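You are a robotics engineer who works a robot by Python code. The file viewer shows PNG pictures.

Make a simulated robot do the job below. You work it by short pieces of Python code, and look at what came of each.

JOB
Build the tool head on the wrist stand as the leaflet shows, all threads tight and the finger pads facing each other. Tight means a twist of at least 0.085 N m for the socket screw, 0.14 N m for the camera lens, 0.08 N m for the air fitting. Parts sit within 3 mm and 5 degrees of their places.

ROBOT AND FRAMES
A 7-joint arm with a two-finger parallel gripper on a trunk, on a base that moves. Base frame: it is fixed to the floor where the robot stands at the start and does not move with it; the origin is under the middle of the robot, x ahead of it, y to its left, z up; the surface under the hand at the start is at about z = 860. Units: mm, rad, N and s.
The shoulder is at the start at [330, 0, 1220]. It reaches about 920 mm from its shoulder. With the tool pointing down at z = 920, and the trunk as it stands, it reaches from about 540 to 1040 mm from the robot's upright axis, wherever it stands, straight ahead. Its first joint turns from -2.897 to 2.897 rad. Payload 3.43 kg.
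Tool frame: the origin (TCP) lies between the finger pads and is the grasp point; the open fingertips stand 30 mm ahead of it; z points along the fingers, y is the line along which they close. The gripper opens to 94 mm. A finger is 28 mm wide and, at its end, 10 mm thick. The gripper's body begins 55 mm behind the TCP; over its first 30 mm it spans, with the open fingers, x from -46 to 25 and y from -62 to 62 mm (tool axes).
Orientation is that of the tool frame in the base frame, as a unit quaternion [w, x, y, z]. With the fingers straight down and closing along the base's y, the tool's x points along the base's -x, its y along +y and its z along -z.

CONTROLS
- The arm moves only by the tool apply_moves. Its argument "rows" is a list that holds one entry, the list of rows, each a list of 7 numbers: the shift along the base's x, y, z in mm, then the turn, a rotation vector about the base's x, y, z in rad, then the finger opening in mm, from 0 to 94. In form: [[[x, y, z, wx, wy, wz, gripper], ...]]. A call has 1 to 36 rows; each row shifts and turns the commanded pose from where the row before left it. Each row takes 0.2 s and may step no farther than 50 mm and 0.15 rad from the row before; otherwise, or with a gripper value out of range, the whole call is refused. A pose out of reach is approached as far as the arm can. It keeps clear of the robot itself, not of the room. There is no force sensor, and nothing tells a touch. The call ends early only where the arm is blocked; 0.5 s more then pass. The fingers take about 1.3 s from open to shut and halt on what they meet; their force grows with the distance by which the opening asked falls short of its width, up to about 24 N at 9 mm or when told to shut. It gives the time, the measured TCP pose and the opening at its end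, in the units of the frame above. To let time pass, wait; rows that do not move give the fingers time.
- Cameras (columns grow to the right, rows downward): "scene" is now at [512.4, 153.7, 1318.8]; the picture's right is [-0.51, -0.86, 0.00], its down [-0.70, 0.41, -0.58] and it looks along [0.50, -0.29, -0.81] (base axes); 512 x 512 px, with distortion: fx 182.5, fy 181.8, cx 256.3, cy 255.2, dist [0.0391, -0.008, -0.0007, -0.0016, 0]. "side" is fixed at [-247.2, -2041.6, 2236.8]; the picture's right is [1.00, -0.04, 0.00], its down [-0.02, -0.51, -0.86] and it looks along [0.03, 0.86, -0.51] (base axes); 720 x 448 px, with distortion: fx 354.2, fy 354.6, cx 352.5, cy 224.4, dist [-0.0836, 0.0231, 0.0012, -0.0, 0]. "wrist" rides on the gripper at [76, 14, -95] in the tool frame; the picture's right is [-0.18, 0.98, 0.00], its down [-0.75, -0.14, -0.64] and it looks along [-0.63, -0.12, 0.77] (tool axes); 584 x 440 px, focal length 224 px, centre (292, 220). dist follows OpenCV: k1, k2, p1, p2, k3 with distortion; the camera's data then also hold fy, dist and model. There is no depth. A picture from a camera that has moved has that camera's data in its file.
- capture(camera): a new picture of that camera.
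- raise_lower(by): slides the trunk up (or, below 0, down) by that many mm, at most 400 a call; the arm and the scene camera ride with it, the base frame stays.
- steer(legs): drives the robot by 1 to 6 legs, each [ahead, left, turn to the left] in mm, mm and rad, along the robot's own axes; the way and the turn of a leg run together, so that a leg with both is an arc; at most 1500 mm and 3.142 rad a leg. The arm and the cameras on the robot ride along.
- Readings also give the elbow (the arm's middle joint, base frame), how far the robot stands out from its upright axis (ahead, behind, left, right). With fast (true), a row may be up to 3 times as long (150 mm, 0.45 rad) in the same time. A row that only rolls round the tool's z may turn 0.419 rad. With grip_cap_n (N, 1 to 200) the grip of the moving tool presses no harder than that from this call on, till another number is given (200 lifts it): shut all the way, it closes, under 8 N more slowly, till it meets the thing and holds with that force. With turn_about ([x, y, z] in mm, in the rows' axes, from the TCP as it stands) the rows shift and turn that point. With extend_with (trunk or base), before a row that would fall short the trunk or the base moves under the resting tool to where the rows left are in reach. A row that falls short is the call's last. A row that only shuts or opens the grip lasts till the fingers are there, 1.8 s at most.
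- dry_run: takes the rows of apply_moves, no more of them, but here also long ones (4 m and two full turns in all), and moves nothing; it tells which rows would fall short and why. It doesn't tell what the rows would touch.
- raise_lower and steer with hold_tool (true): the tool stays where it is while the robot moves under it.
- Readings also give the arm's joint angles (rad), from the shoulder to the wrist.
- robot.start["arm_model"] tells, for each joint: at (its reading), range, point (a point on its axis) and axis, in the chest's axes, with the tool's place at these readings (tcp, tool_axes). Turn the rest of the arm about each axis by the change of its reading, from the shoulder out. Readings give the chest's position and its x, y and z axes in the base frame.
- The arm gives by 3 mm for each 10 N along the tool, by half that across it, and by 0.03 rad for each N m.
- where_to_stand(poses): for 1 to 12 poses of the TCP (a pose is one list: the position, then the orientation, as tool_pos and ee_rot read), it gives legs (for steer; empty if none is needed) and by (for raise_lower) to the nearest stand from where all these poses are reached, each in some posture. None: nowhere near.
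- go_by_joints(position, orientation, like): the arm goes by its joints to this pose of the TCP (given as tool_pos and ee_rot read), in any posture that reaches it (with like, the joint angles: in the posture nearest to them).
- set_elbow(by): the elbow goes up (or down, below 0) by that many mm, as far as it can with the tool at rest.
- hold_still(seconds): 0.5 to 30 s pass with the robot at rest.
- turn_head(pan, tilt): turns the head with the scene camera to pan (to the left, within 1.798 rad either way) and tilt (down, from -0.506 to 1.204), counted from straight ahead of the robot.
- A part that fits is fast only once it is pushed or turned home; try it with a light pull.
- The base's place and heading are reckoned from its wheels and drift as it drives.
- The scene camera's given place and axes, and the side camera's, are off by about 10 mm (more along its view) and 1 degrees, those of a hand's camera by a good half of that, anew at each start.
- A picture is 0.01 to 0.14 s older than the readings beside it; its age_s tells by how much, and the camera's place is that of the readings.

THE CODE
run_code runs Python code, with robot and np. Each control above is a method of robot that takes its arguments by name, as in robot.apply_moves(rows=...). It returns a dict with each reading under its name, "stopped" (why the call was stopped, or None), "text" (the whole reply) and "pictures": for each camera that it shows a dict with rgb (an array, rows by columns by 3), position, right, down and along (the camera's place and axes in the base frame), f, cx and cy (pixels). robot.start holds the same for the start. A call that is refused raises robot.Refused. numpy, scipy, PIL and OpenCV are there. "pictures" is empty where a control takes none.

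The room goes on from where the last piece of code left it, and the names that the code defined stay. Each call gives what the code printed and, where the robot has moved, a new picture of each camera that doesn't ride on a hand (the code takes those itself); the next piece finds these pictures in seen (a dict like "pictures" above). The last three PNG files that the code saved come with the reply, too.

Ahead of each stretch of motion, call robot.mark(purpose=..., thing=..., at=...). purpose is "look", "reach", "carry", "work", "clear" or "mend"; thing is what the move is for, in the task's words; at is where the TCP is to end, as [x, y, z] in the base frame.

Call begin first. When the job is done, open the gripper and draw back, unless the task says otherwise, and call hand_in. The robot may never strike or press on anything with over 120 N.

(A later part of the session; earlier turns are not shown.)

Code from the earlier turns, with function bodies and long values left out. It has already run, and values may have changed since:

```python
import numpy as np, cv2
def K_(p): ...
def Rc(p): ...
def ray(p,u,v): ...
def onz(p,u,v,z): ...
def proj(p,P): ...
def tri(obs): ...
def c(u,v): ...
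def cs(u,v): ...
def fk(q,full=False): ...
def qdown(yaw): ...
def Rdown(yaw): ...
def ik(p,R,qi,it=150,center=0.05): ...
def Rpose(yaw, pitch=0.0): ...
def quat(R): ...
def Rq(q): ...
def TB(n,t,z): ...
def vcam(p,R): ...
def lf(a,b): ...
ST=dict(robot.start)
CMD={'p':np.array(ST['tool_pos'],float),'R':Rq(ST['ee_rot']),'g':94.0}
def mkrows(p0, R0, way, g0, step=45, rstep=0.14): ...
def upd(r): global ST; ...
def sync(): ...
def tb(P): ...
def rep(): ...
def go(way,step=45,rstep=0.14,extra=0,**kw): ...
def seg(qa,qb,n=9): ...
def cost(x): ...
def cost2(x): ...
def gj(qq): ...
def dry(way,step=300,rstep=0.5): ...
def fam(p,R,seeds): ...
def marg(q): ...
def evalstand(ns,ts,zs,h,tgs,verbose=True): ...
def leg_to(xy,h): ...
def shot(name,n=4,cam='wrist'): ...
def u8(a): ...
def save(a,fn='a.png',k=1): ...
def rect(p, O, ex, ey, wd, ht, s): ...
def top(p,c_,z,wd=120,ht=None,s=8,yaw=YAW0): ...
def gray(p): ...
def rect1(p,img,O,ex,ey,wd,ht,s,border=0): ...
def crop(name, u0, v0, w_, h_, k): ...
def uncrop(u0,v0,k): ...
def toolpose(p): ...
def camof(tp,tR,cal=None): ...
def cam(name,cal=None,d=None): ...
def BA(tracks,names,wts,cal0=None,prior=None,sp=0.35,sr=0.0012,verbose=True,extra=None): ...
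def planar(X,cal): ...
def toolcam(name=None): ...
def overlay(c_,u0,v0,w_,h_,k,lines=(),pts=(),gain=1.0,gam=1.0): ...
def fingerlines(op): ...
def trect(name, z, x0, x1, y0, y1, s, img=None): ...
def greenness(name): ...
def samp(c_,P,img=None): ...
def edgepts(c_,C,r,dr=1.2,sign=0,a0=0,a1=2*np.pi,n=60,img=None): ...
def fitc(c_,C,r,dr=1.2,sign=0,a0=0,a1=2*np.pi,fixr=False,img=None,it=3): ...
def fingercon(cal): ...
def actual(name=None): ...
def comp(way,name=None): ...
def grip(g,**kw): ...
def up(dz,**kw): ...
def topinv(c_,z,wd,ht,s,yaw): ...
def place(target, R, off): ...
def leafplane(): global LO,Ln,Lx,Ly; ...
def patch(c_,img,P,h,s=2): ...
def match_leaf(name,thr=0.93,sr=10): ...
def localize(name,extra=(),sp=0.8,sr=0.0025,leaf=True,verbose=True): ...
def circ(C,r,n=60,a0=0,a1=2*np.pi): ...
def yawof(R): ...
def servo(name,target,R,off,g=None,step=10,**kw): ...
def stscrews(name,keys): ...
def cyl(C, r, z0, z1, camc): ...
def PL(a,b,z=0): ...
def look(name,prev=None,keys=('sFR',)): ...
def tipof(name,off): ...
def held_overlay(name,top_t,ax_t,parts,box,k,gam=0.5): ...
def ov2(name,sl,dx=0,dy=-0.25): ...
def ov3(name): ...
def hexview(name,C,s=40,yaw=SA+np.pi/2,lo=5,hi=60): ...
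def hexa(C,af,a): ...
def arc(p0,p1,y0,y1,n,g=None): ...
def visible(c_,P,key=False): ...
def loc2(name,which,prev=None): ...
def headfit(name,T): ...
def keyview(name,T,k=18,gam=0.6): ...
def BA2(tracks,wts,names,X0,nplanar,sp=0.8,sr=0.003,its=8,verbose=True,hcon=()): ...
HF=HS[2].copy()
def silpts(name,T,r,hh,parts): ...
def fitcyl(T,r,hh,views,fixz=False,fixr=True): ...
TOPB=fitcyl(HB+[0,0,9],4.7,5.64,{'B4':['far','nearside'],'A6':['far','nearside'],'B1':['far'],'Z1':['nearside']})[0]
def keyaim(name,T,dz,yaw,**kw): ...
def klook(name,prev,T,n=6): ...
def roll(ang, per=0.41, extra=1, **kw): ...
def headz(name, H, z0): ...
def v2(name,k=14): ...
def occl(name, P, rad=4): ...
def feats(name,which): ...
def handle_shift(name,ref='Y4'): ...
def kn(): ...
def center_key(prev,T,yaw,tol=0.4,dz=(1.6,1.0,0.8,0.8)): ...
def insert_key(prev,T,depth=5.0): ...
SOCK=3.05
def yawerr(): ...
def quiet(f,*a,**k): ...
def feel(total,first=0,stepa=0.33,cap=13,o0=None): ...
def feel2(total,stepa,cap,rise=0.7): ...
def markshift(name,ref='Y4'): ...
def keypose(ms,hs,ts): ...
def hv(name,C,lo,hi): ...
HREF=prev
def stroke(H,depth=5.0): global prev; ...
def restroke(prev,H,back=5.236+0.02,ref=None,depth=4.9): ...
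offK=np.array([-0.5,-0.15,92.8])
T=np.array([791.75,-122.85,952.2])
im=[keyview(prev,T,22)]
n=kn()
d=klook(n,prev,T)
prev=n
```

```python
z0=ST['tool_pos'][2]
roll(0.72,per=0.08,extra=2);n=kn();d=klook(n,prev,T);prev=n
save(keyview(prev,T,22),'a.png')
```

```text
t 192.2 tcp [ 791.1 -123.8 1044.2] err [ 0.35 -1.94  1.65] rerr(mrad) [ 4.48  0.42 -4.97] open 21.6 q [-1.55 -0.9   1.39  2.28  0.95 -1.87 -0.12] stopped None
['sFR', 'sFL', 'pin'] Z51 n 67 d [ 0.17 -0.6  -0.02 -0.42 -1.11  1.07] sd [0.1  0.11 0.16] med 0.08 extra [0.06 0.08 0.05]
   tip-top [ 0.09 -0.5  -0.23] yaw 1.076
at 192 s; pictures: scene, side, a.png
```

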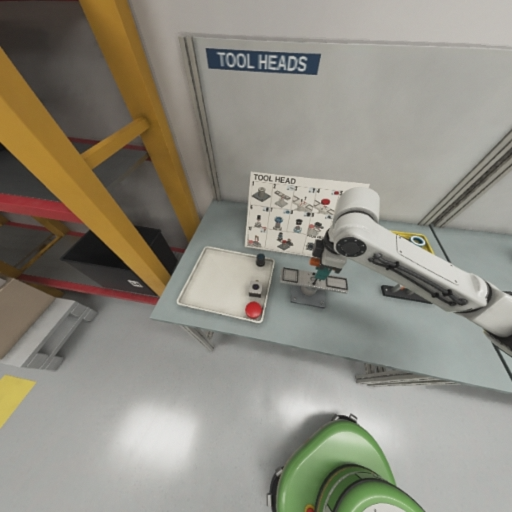

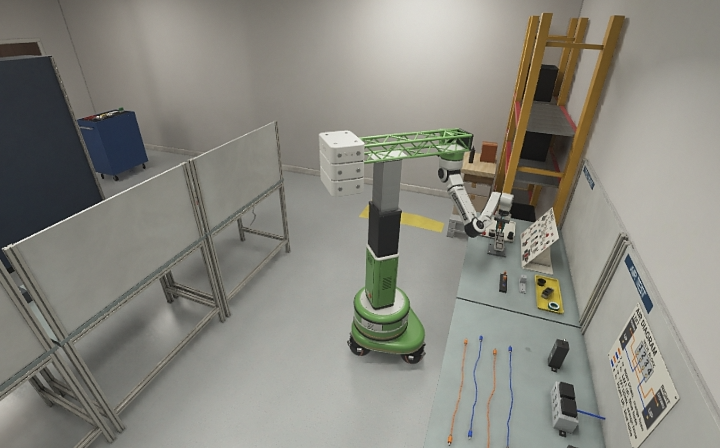

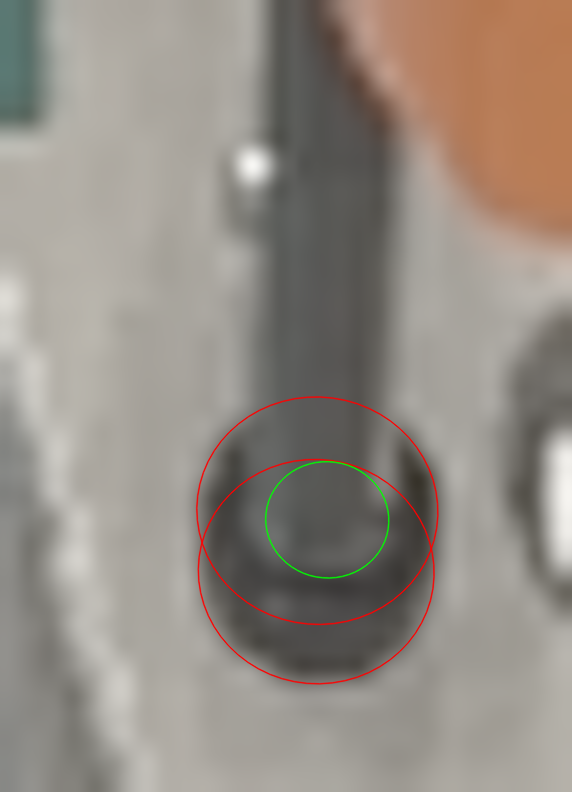

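```python
roll(3.05,per=0.3,extra=2);n=kn();d=klook(n,'Z31',T);prev=n;print(headz(n,HF,952),headz('Z37',HF,953),tipof(n,offK)[2])
save(np.hstack([keyview('Z37',T,22),keyview(prev,T,22)]),'a.png')
```

```text
t 195.0 tcp [ 790.3 -124.3 1042.9] err [-0.45 -2.44  0.35] rerr(mrad) [-1.67 -0.82 -4.94] open 21.6 q [-1.55 -0.82  1.43  2.27  0.89 -1.94  2.88] stopped None
['sBL', 'sBR', 'sFL'] Z52 n 35 d [ 0.5   0.34  0.89  2.27 -4.46  7.75] sd [0.27 0.17 0.25] med 0.07 extra [0.15 0.14 0.14]
   tip-top [ 0.2  -0.16 -0.55] yaw 4.313
[952.88   0.37] [953.87   0.13] 951.6477375017645
at 195 s; pictures: scene, side, a.png
```

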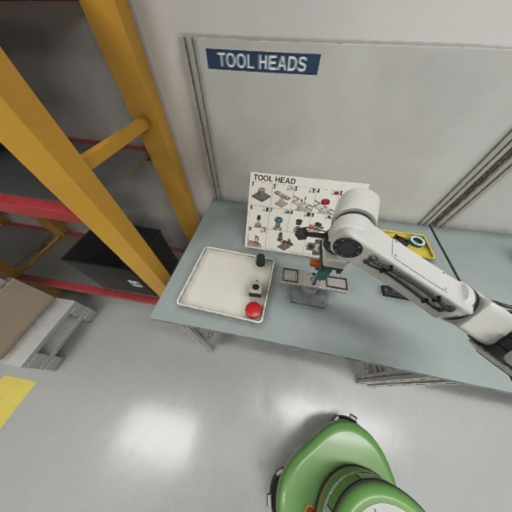

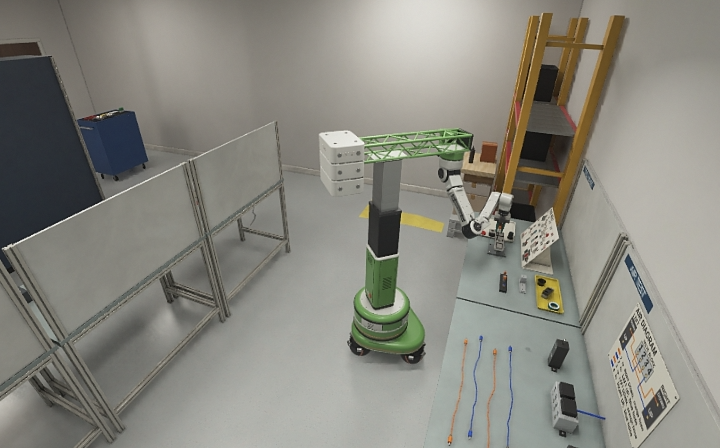

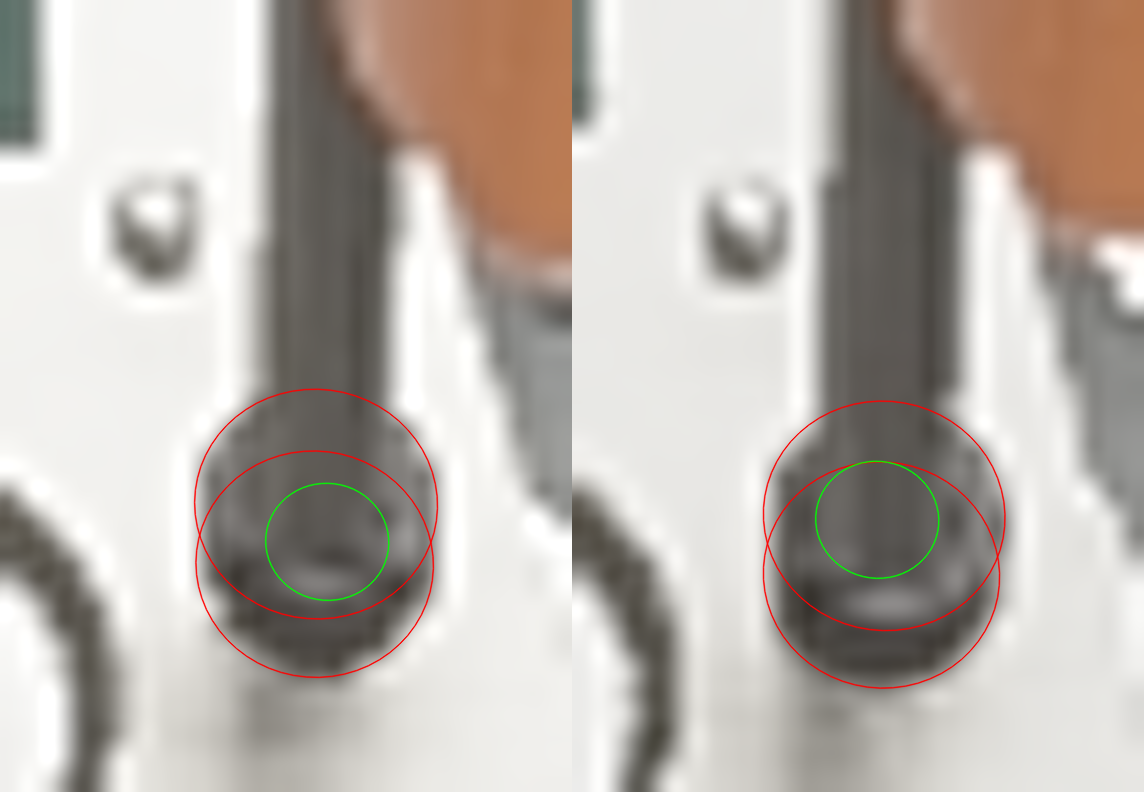

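```python
up(-3.5,step=1.2,extra=2);n=kn();d=klook(n,prev,T);prev=n;print(tipof(n,offK)[2])
save(keyview(prev,T,22),'a.png')
```

```text
t 196.0 tcp [ 790.3 -124.4 1042.8] err [-0.45 -2.54  3.75] rerr(mrad) [-0.57 -2.49 -4.95] open 21.6 q [-1.55 -0.82  1.43  2.27  0.89 -1.93  2.88] stopped None
['sBL', 'sBR', 'sFL'] Z53 n 35 d [ 0.68  0.38  0.77  1.42 -1.73  2.2 ] sd [0.27 0.17 0.24] med 0.06 extra [0.22 0.14 0.08]
   tip-top [ 0.24 -0.25 -0.75] yaw 4.307
951.4545220753532
at 196 s; pictures: scene, side, a.png
```

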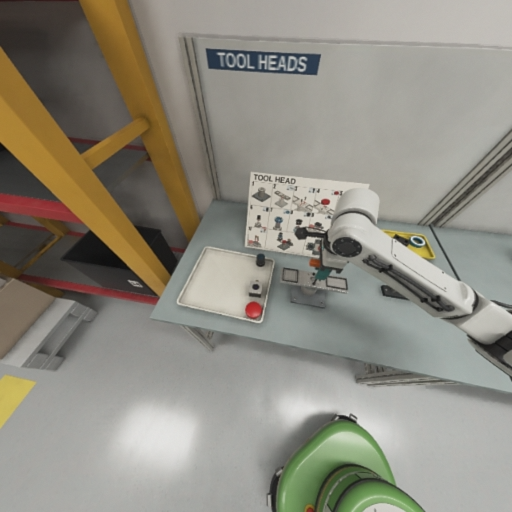

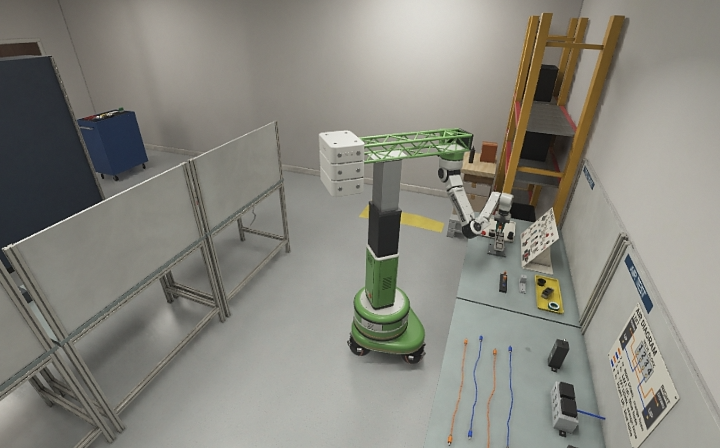

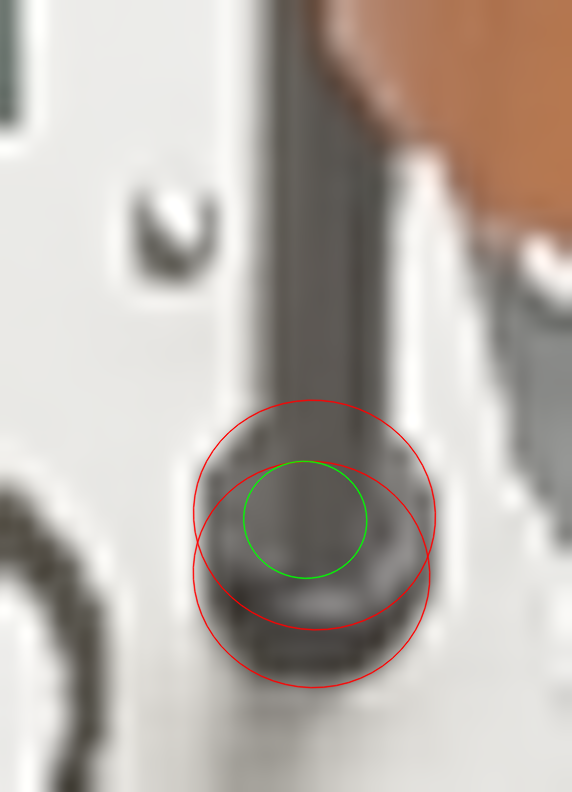

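```python
up(12,step=4);roll(-5.65,extra=3);T=np.array([791.75,-122.75,951.8]);n=kn();d=klook(n,HREF,T,n=16);prev=n
def hx(n,T,lo=8,hi=60): return hexview(n,T,s=40,yaw=yawof(cam(n)['tR']),lo=lo,hi=hi)
save(np.hstack([hx('Z10',np.r_[TOPB[:2],953.9]),hx('Z38',np.r_[T[:2],952.9]),hx(prev,T)]),'b.png');save(keyview(prev,T,22),'a.png')
```

```text
t 196.9 tcp [ 791.8 -124.3 1050.4] err [ 1.05 -2.44 -0.65] rerr(mrad) [-3.34 -1.93 -4.94] open 21.6 q [-1.55 -0.82  1.45  2.28  0.9  -1.95  2.89] stopped None
t 200.4 tcp [ 792.1 -124.5 1050.2] err [ 1.35 -2.64 -0.85] rerr(mrad) [-1.12  2.73 -4.5 ] open 21.6 q [-1.58 -1.07  1.32  2.29  1.04 -1.73 -2.62] stopped None
['sBL', 'sBR', 'pin'] Z54 n 10 d [ 0.88  0.74  0.17  2.47 -1.1   1.68] sd [0.28 0.18 0.29] med 0.06 extra [0.08 0.04 0.06]
   tip-top [ 0.51 -0.95  6.  ] yaw 3.675
at 200 s; pictures: scene, side, b.png, a.png
```

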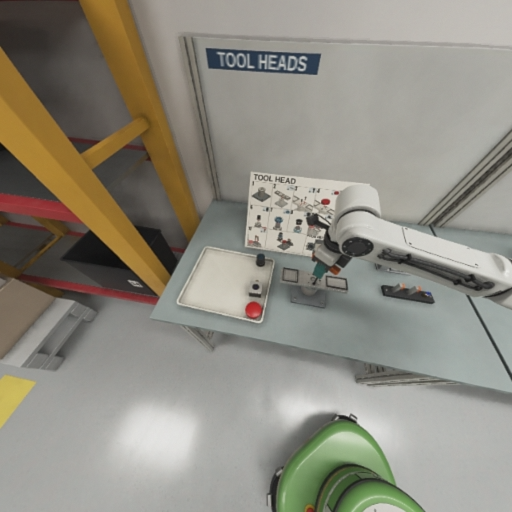

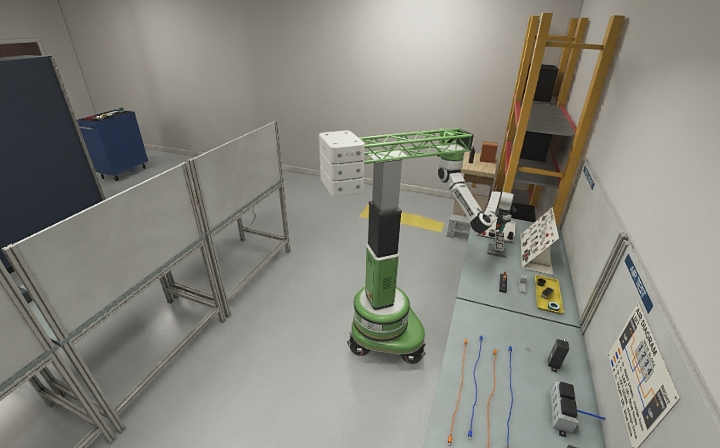

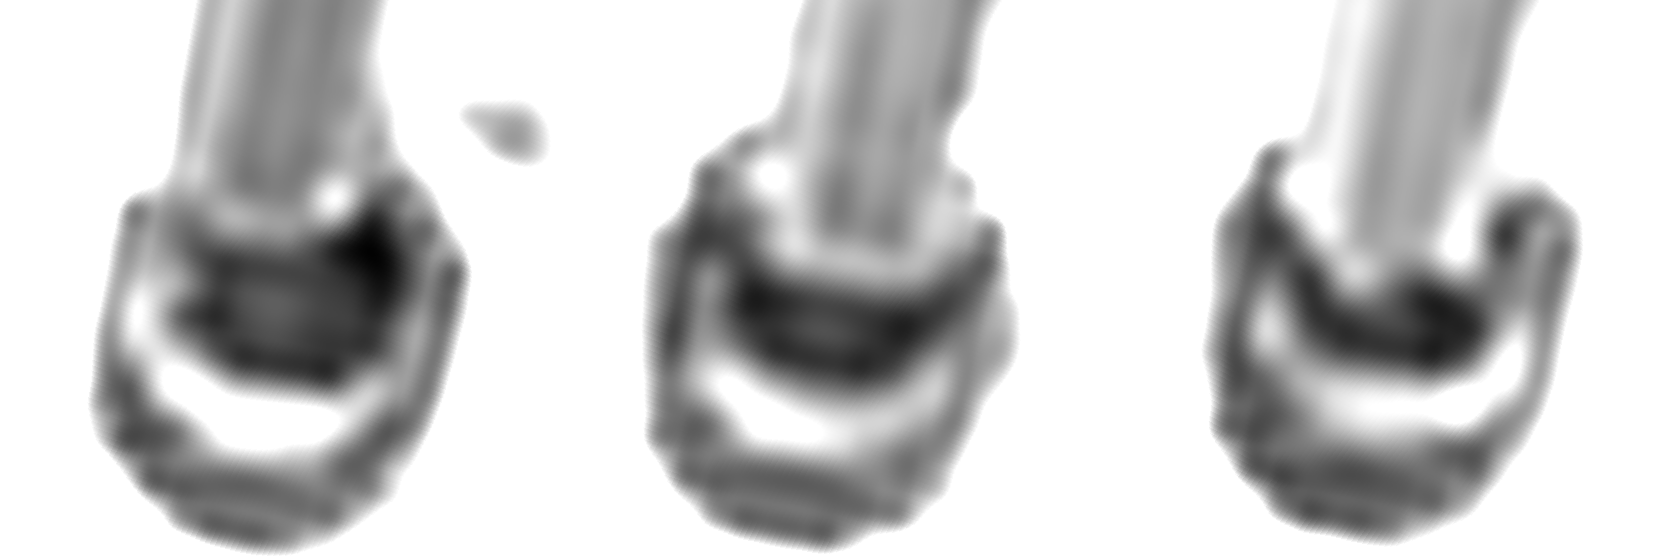

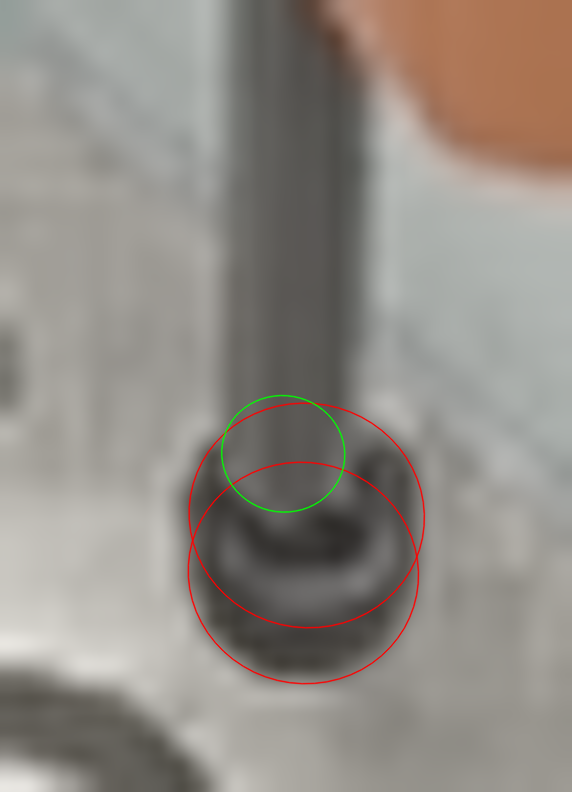

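```python
T=np.array([791.7,-122.8,951.9]);d=tipof(prev,offK)-T
for z in (2.0,1.0,0.7):
    go([(CMD['p']+[-0.6*d[0],-0.6*d[1],z-d[2]],None,None)],step=2,extra=2);n=kn();d=klook(n,prev,T);prev=n
    if np.hypot(d[0],d[1])<0.35: break
im=[keyview(prev,T,22)]
go([(CMD['p']+[-0.4*d[0],-0.4*d[1],-3.8-d[2]],None,None)],step=1.3,extra=2);n=kn();d=klook(n,prev,T);prev=n
save(np.hstack(im+[keyview(prev,T,22)]),'a.png')
```

```text
t 201.3 tcp [ 791.1 -124.  1046.7] err [ 0.68 -2.68 -0.45] rerr(mrad) [-1.12  2.73 -6.43] open 21.6 q [-1.58 -1.06  1.31  2.29  1.03 -1.73 -2.62] stopped None
['sBL', 'sBR', 'pin'] Z55 n 8 d [ 1.2  -0.25  0.47  2.43 -0.69  0.46] sd [0.28 0.17 0.29] med 0.09 extra [0.06 0.11 0.09]
   tip-top [ 0.11 -0.63  2.03] yaw 3.672
t 202.0 tcp [ 791.4 -121.3 1045.3] err [ 1.05 -0.36 -0.83] rerr(mrad) [-3.05  2.2  -6.43] open 21.6 q [-1.58 -1.06  1.31  2.29  1.02 -1.73 -2.62] stopped None
['sBL', 'sBR', 'pin'] Z56 n 7 d [ 0.77 -0.55  0.61  1.56 -0.14  0.71] sd [0.28 0.17 0.3 ] med 0.08 extra [0.08 0.07 0.12]
   tip-top [0.03 0.51 1.27] yaw 3.673
t 202.7 tcp [ 790.6 -123.1 1044.4] err [ 0.27 -1.85 -1.16] rerr(mrad) [-1.12  2.73 -6.43] open 21.6 q [-1.58 -1.06  1.31  2.29  1.02 -1.72 -2.62] stopped None
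['sBL', 'sBR', 'pin'] Z57 n 7 d [ 0.75 -0.16  0.67  1.37 -0.48  0.37] sd [0.28 0.17 0.29] med 0.06 extra [0.05 0.08 0.06]
   tip-top [-0.43 -0.24  0.51] yaw 3.672
t 204.0 tcp [ 792.1 -123.2 1044.3] err [ 1.6  -2.05  3.05] rerr(mrad) [-3.05  2.2  -6.43] open 21.6 q [-1.58 -1.06  1.31  2.29  1.02 -1.72 -2.62] stopped None
['sBL', 'sBR', 'pin'] Z58 n 7 d [ 0.53 -0.34  0.15  1.24  0.11 -1.01] sd [0.28 0.17 0.29] med 0.05 extra [0.06 0.05 0.05]
   tip-top [ 0.14 -0.33 -0.35] yaw 3.672
at 204 s; pictures: scene, side, a.png
```

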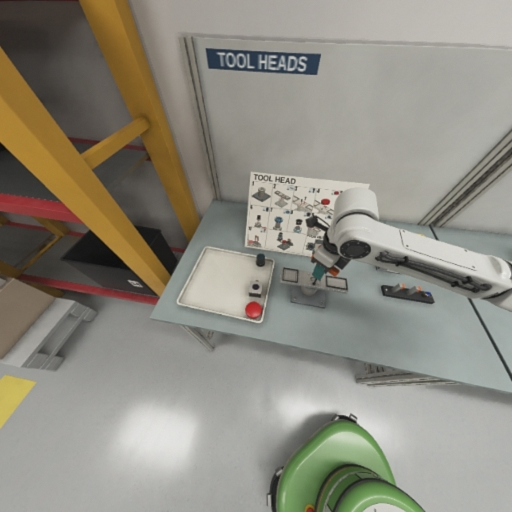

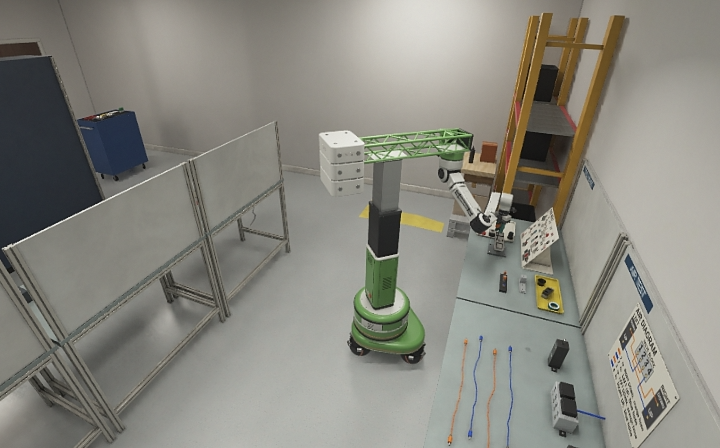

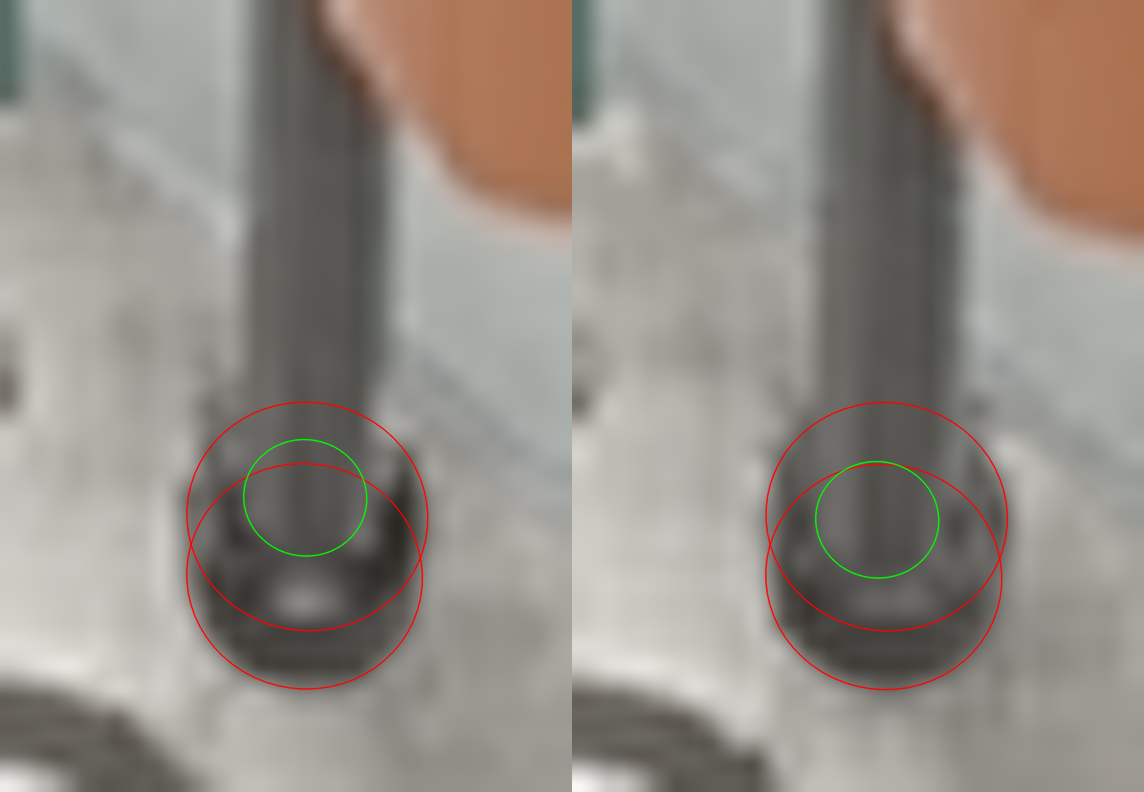

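```python
def feel3(steps,cap=13):
    done=0
    for a in steps:
        r=quiet(roll,a,per=0.27,extra=1,grip_cap_n=cap);done+=a
        shot('tmp',n=2)
        try: hs=handle_shift('tmp')
        except Exception: hs=np.array([9,9])
        print(round(done,2),'open',ST['opening'],'yawerr',round(yawerr(),1),'z',ST['tool_pos'][2],'errz',round(ST['tool_pos'][2]-CMD['p'][2],1),'handle',hs,'q7',ST['joint angles'][6])
        if r['stopped'] or ST['opening']>22.3 or hs[1]>0.7: return True,done
    return False,done
hit,done=feel3([2.4,0.8,0.8,0.8,0.8])
n=kn();d=klook(n,'Z31' if not hit else None,T);prev=n;print(tipof(n,offK)[2],headz(n,HF,951));save(keyview(prev,T,22),'a.png')
```

```text
2.4 open 22.2 yawerr -4.1 z 1041.8 errz 0.5 handle [ 1.93 -0.43] q7 -0.318
3.2 open 22.2 yawerr 0.5 z 1041.6 errz 0.3 handle [ 1.81 -0.26] q7 0.478
4.0 open 22.2 yawerr -5.6 z 1041.4 errz 0.1 handle [ 1.76 -0.29] q7 1.285
4.8 open 22.2 yawerr -2.7 z 1040.3 errz -1.0 handle [ 1.82 -0.07] q7 2.082
5.6 open 21.7 yawerr -1.7 z 1040.2 errz -1.1 handle [1.92 0.01] q7 2.847
['sBL', 'sBR', 'sFL'] Z59 n 35 d [ 0.74  0.05 -0.19  1.54 -0.48 11.13] sd [0.26 0.17 0.25] med 0.06 extra [0.13 0.03 0.07]
   tip-top [ 0.08 -0.07 -4.13] yaw 4.368
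947.7690047342212 [951.92   0.27]
at 211 s; pictures: scene, side, a.png
```

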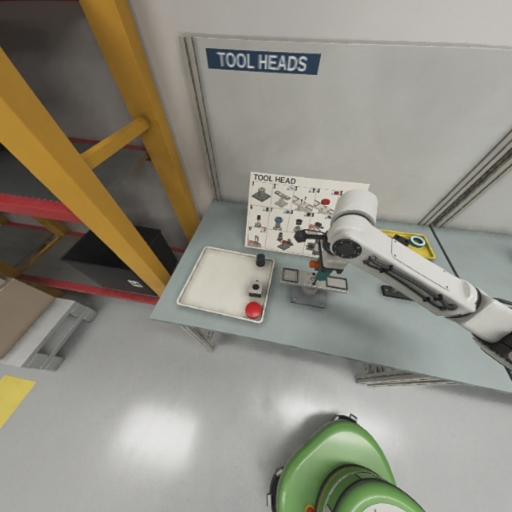

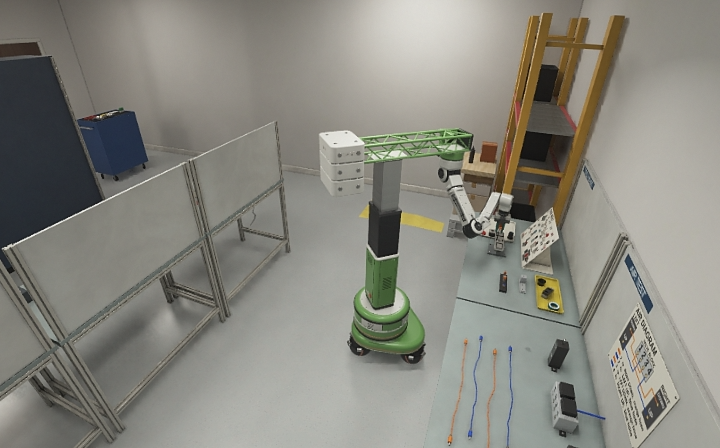

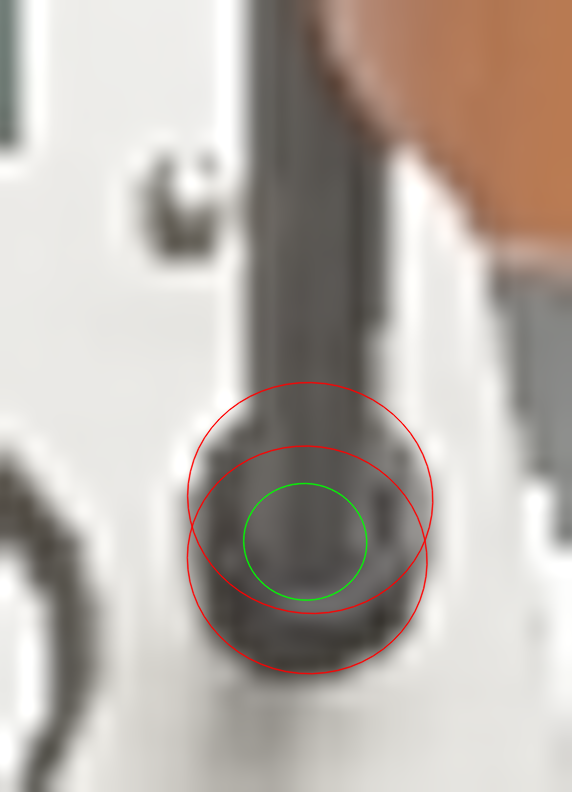

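```python
T=np.array([791.75,-122.8,951.0]);p0=CMD['p'].copy();offK=np.array([-0.5,-0.15,92.5])
roll(-0.05,extra=0,grip_cap_n=200);up(9.5,step=3.2,extra=1);lift_err=ST['tool_pos'][2]-CMD['p'][2]
if lift_err>-2.5:
    roll(-5.21,extra=0);go([(p0+[0,0,6.2],None,None)],step=3,extra=2);n=kn();d=klook(n,HREF,T,n=10);prev=n;print(handle_shift(n))
    save(keyview(prev,T,22),'a.png')
```

```text
t 211.4 tcp [ 790.  -123.1 1040.3] err [-0.5  -1.95 -0.95] rerr(mrad) [-3.68 -4.67 -4.47] open 21.7 q [-1.54 -0.85  1.4   2.27  0.9  -1.9   2.81] stopped None
t 212.4 tcp [ 790.6 -123.2 1050.1] err [ 0.1  -2.05 -0.65] rerr(mrad) [-4.87 -3.06 -4.47] open 21.7 q [-1.55 -0.85  1.42  2.29  0.92 -1.92  2.81] stopped None
t 215.5 tcp [ 790.9 -123.3 1050.5] err [ 0.4  -2.15 -0.25] rerr(mrad) [-4.44 -0.26 -4.29] open 21.7 q [-1.57 -1.    1.35  2.29  1.   -1.79 -2.31] stopped None
t 216.4 tcp [ 791.7 -124.9 1047.4] err [ 1.2  -3.75 -0.05] rerr(mrad) [ -6.63   1.55 -10.45] open 21.7 q [-1.57 -1.    1.34  2.29  0.99 -1.78 -2.31] stopped None
['sBL', 'sBR', 'pin'] Z60 n 0 d [ 0.33  0.8   0.28  2.29 -0.43 -1.47] sd [0.31 0.22 0.35] med 0.06 extra [0.06 0.07 0.03]
   tip-top [ 0.11 -0.65  3.97] yaw 3.329
[ 1.75 -0.21]
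at 216 s; pictures: scene, side, a.png
```

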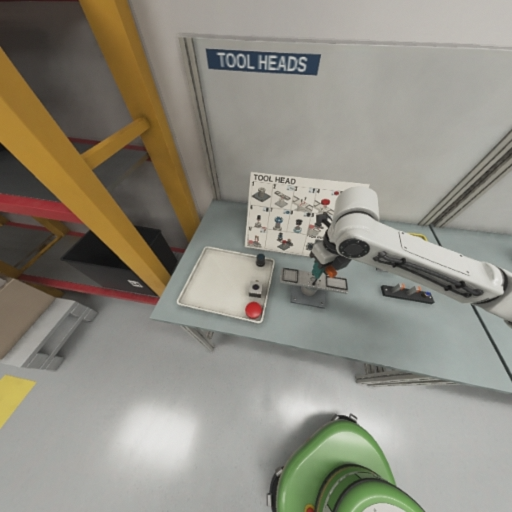

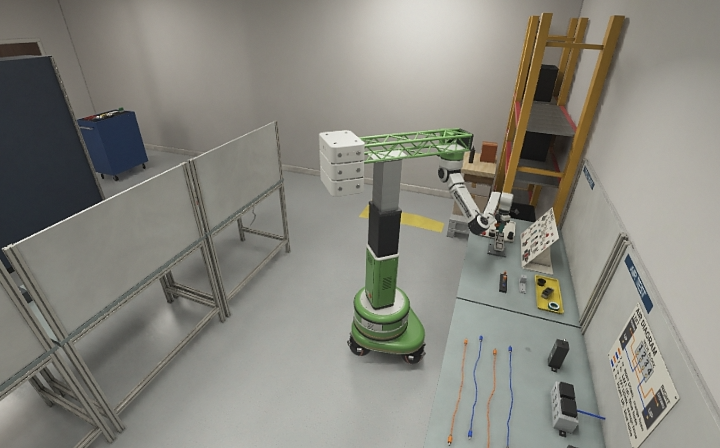

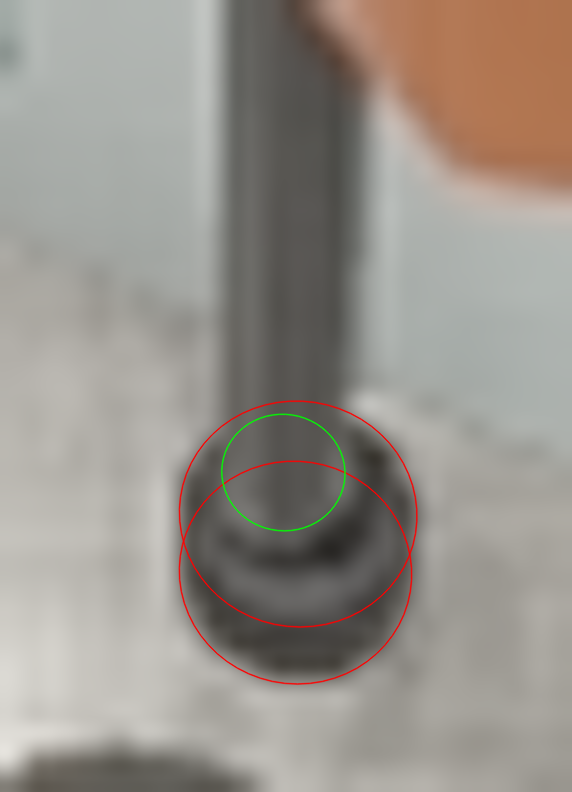

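```python
go([(CMD['p']+[-0.1,0.45,1.2-d[2]],None,None)],step=2,extra=2);n=kn();d=klook(n,prev,T);prev=n
go([(CMD['p']+[-0.5*d[0],-0.5*d[1],-4.0-d[2]],None,None)],step=1.3,extra=2);n=kn();d=klook(n,prev,T);prev=n
hit,done=feel3([0.55]*9,cap=10)
n=kn();d=klook(n,None,T);prev=n;print(tipof(n,offK)[2]);save(crop(prev,240,130,130,190,5),'a.png')
```

```text
t 217.3 tcp [ 791.1 -122.1 1044.1] err [ 0.7  -1.4  -0.58] rerr(mrad) [ -6.63   1.55 -10.45] open 21.7 q [-1.57 -1.    1.33  2.29  0.99 -1.78 -2.3 ] stopped None
['sBL', 'sBR', 'pin'] Z61 n 0 d [ 0.34 -0.31  0.25  2.24  0.57  0.55] sd [0.3  0.22 0.35] med 0.07 extra [0.07 0.06 0.09]
   tip-top [-0.49  0.54  1.16] yaw 3.328
t 218.6 tcp [ 791.4 -123.4 1040.3] err [ 0.75 -2.43  0.78] rerr(mrad) [ -6.63   1.55 -10.45] open 21.7 q [-1.57 -1.    1.32  2.27  0.98 -1.77 -2.31] stopped None
['sBL', 'sBR', 'pin'] Z62 n 0 d [ 0.61  0.39  0.53  3.35  0.56 -0.79] sd [0.3  0.21 0.34] med 0.11 extra [0.11 0.12 0.1 ]
   tip-top [-0.01 -0.22 -2.87] yaw 3.328
0.55 open 21.9 yawerr -8.5 z 1040.2 errz 0.7 handle [ 1.72 -0.51] q7 -1.824
1.1 open 21.9 yawerr -3.4 z 1039.5 errz -0.0 handle [ 1.57 -0.54] q7 -1.278
1.65 open 21.9 yawerr -1.4 z 1040.6 errz 1.1 handle [ 1.66 -0.47] q7 -0.726
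2.2 open 21.9 yawerr -9.4 z 1040.5 errz 1.0 handle [ 1.54 -0.25] q7 -0.173
2.75 open 21.9 yawerr -10.5 z 1040.3 errz 0.8 handle [ 1.4  -0.06] q7 0.372
3.3 open 21.9 yawerr -6.3 z 1040.3 errz 0.8 handle [ 1.5  -0.27] q7 0.918
3.85 open 21.9 yawerr -8.3 z 1040.2 errz 0.7 handle [ 1.42 -0.24] q7 1.471
4.4 open 21.9 yawerr -8.8 z 1040.1 errz 0.6 handle [ 1.48 -0.1 ] q7 2.018
4.95 open 21.9 yawerr -4.3 z 1038.9 errz -0.6 handle [1.75 0.08] q7 2.562
['sFR', 'sFL'] Z63 n 10 d [ 0.66  1.1   0.87  2.09  2.36 32.05] sd [0.3  0.28 0.26] med 0.12 extra [0.25 0.2 ]
   tip-top [ 0.54  0.11 -3.43] yaw 4.7
947.5650683189918
at 228 s; pictures: scene, side, a.png
```

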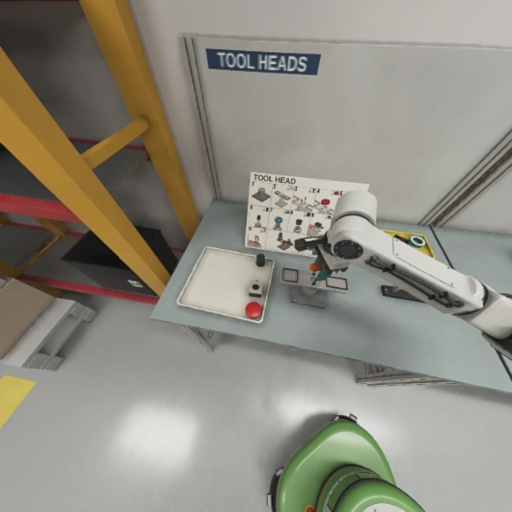

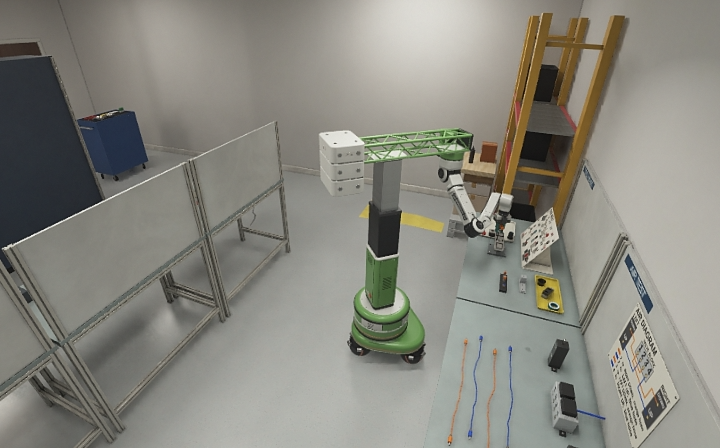

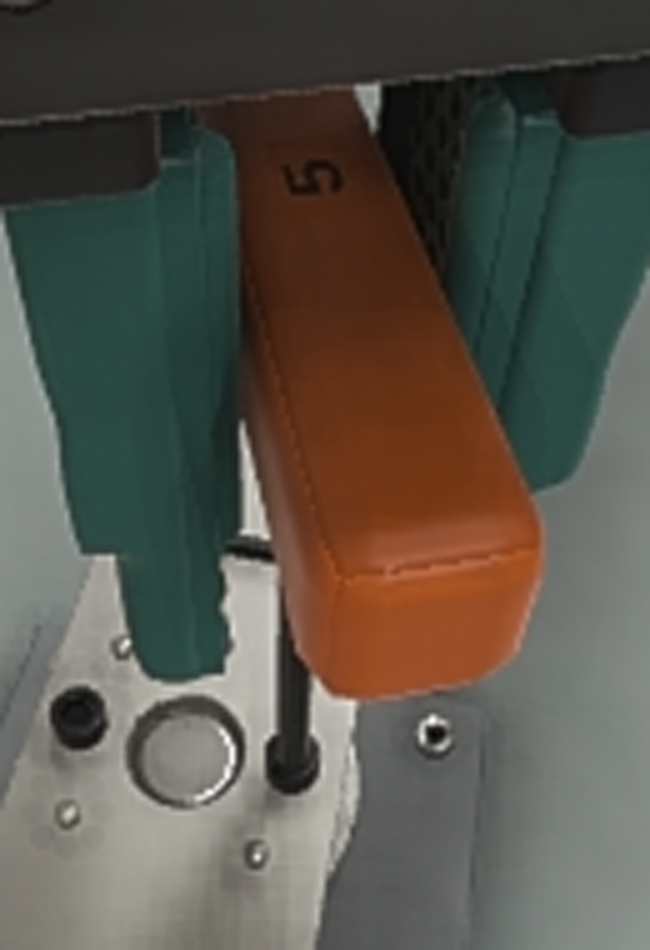

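```python
hit,done=feel3([0.3],cap=10)
T=np.array([791.75,-122.8,950.5]);p0=CMD['p'].copy();offK=np.array([-0.4,-0.15,92.3])
roll(-0.08,extra=0,grip_cap_n=200);up(9.5,step=3.2,extra=1);lift_err=ST['tool_pos'][2]-CMD['p'][2]
if lift_err>-2.5:
    roll(-np.pi+0.05,extra=0);go([(p0+[0,0,6.2],None,None)],step=3,extra=2);n=kn();d=klook(n,'Z51',T,n=10);prev=n;print(handle_shift(n))
    save(keyview(prev,T,22),'a.png')
```

```text
0.3 open 22.3 yawerr -4.5 z 1038.1 errz -1.4 handle [1.59 0.42] q7 2.822
t 229.6 tcp [ 791.  -123.5 1038.1] err [ 0.35 -2.53 -1.42] rerr(mrad) [-6.03 -1.48 -2.85] open 21.8 q [-1.54 -0.84  1.4   2.27  0.89 -1.91  2.75] stopped None
t 230.5 tcp [ 791.3 -122.2 1048. ] err [ 0.65 -1.23 -1.02] rerr(mrad) [-4.81 -3.07 -2.85] open 21.8 q [-1.55 -0.84  1.43  2.29  0.91 -1.93  2.77] stopped None
t 232.5 tcp [ 791.7 -123.  1048.9] err [ 1.05 -2.03 -0.12] rerr(mrad) [-0.34  7.68 -5.62] open 21.8 q [-1.57 -1.03  1.34  2.29  1.02 -1.76 -0.21] stopped None
t 233.4 tcp [ 791.4 -122.2 1044.3] err [ 0.75 -1.23 -1.42] rerr(mrad) [ -0.78   4.9  -10.04] open 21.8 q [-1.57 -1.03  1.33  2.29  1.01 -1.76 -0.21] stopped None
['sFR', 'sFL', 'pin'] Z64 n 68 d [ 0.21 -0.89  0.7  -1.11  0.5   0.29] sd [0.09 0.1  0.15] med 0.06 extra [0.06 0.12 0.11]
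   tip-top [-0.47  0.61  2.58] yaw 1.251
[ 1.57 -0.14]
at 233 s; pictures: scene, side, a.png
```

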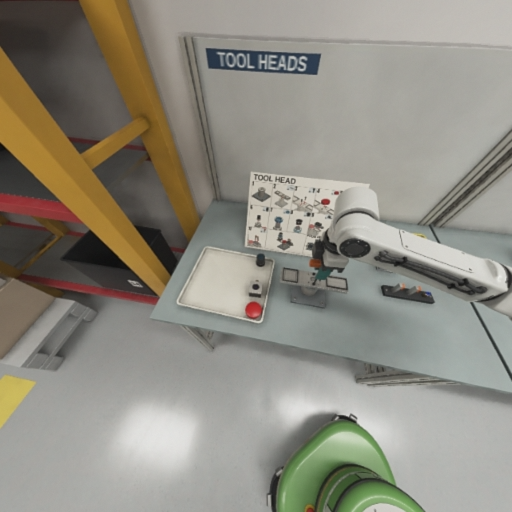

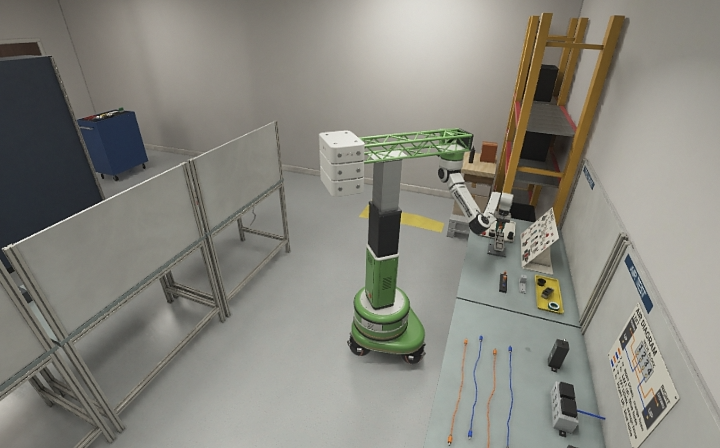

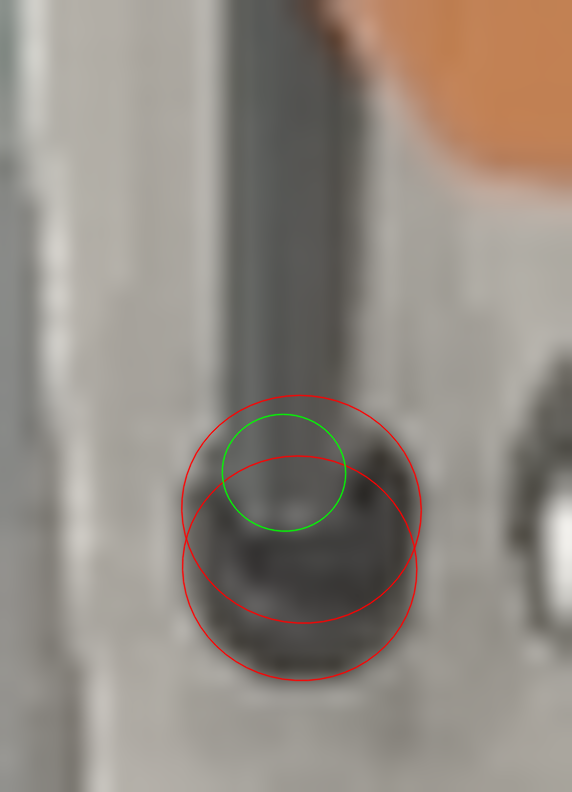

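```python
robot.mark(purpose='work',thing='front socket screw',at=[791.4,-122.6,1039.5])
go([(CMD['p']+[-0.6*d[0],-0.6*d[1],-(d[2]-1.2)],None,None)],extra=2)
n_=kn();d=klook(n_,prev,T);prev=n_
save(np.hstack([keyview('Z64',T),keyview(n_,T)]))
```

```text
t 234.1 tcp [ 791.4 -123.1 1043.4] err [ 0.47 -1.76 -0.94] rerr(mrad) [ -0.78   4.9  -10.04] open 21.8 q [-1.57 -1.03  1.33  2.28  1.01 -1.75 -0.22] stopped None
['sFR', 'sFL', 'pin'] Z65 n 68 d [-0.16  0.13  0.18 -0.89  0.11  0.13] sd [0.09 0.1  0.15] med 0.05 extra [0.07 0.08 0.03]
   tip-top [-0.25  0.54  1.1 ] yaw 1.251
at 234 s; pictures: scene, side, a.png
```

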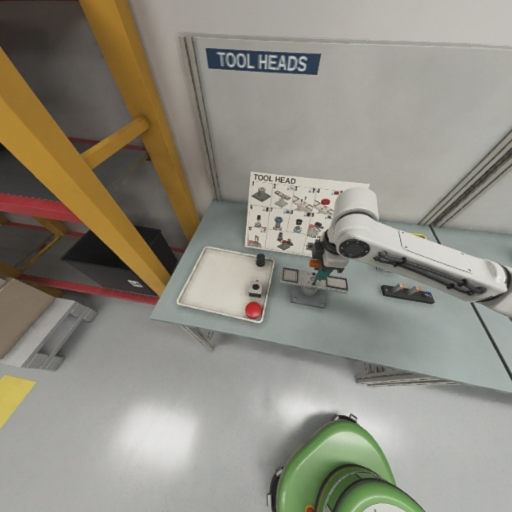

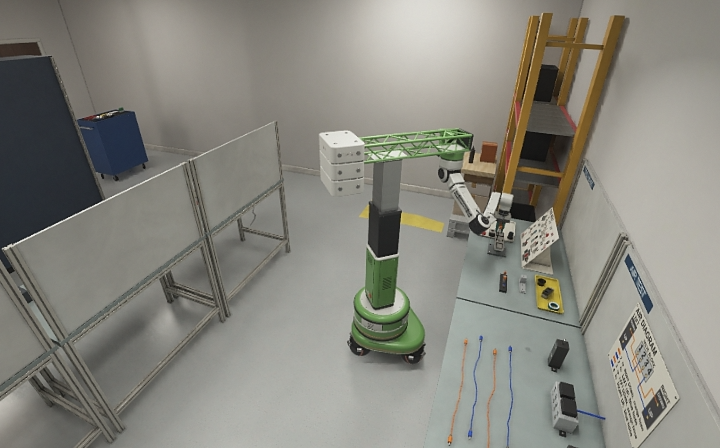

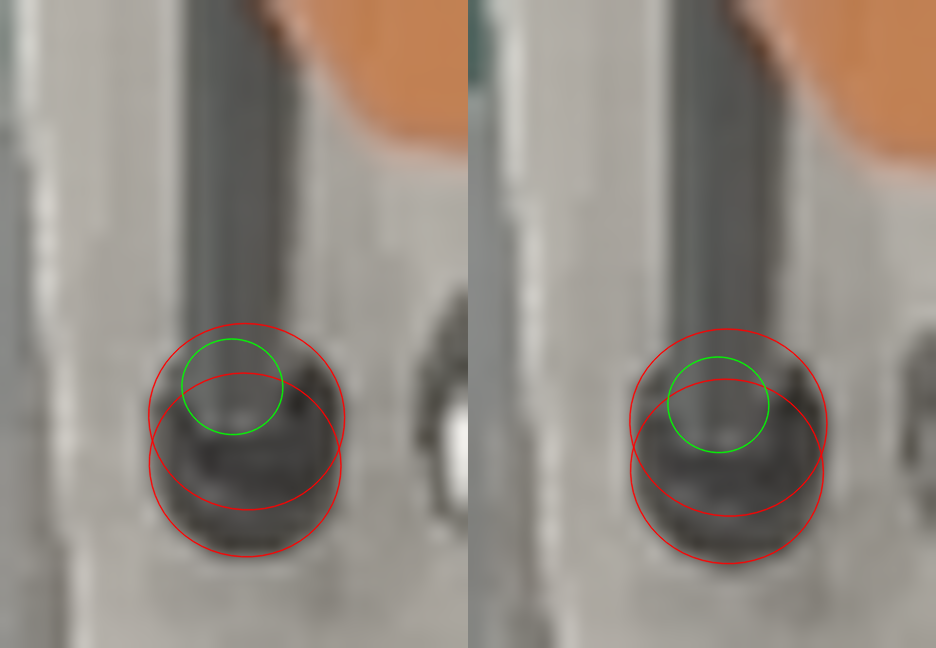

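```python
go([(CMD['p']+[0.05,-0.2,-(d[2]+4.0)],None,None)],extra=2,step=3)
n_=kn();d=klook(n_,prev,T);prev=n_
print(handle_shift(n_))
save(np.hstack([keyview('Z65',T),keyview(n_,T)]))
```

```text
t 235.0 tcp [ 791.2 -123.1 1040. ] err [ 0.22 -1.56  0.75] rerr(mrad) [ -3.13   8.14 -10.03] open 21.8 q [-1.57 -1.02  1.32  2.27  1.   -1.75 -0.22] stopped None
['sFR', 'sFL', 'pin'] Z66 n 66 d [ 0.71  0.04  0.84  0.91 -2.44 -0.39] sd [0.08 0.1  0.15] med 0.06 extra [0.05 0.04 0.05]
   tip-top [-0.08 -0.26 -2.23] yaw 1.252
[ 1.48 -0.14]
at 235 s; pictures: scene, side, a.png
```

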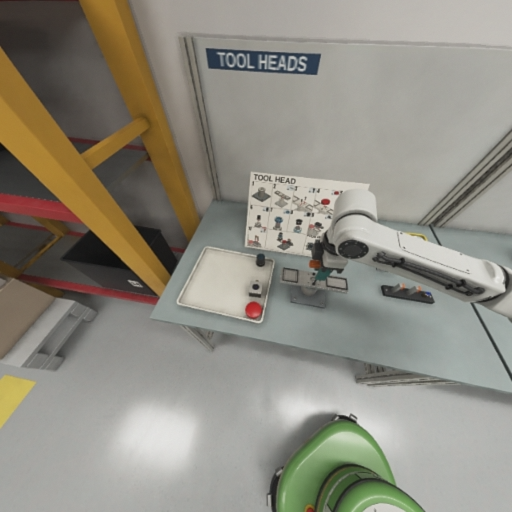

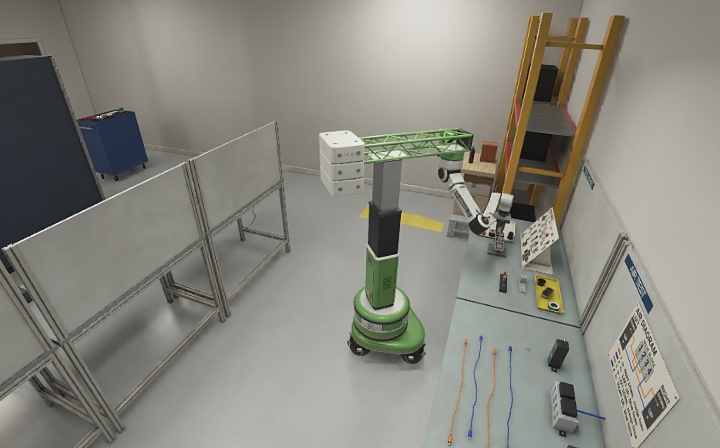

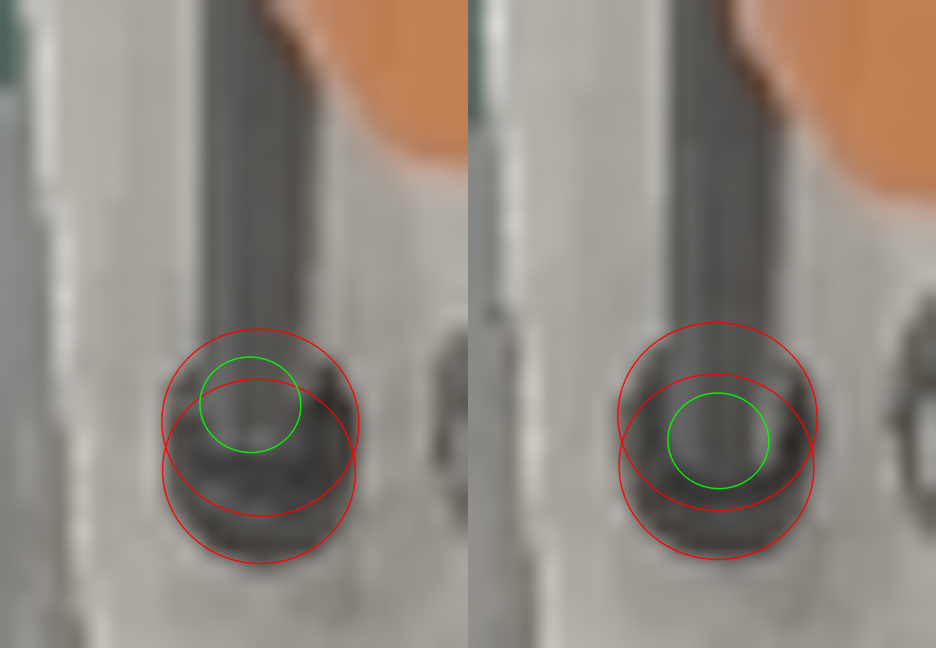

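```python
ok,done=feel2(0.45,0.15,10,rise=1.0)
n_=kn();d=klook(n_,prev,T);prev=n_
save(np.hstack([keyview('Z66',T),keyview(n_,T)]))
```

```text
0.15 open 22.1 yawerr 2.9 z 1039.7 handle [ 1.49 -0.01]
0.3 open 22.0 yawerr 3.3 z 1039.7 handle [1.47 0.33]
0.45 open 22.0 yawerr 0.2 z 1039.6 handle [1.42 0.66]
['sFR', 'sFL', 'pin'] Z67 n 62 d [ 0.55 -0.07  0.28 -1.68 -1.14 12.83] sd [0.09 0.11 0.18] med 0.06 extra [0.08 0.04 0.05]
   tip-top [-0.    0.27 -2.92] yaw 0.821
at 237 s; pictures: scene, side, a.png
```

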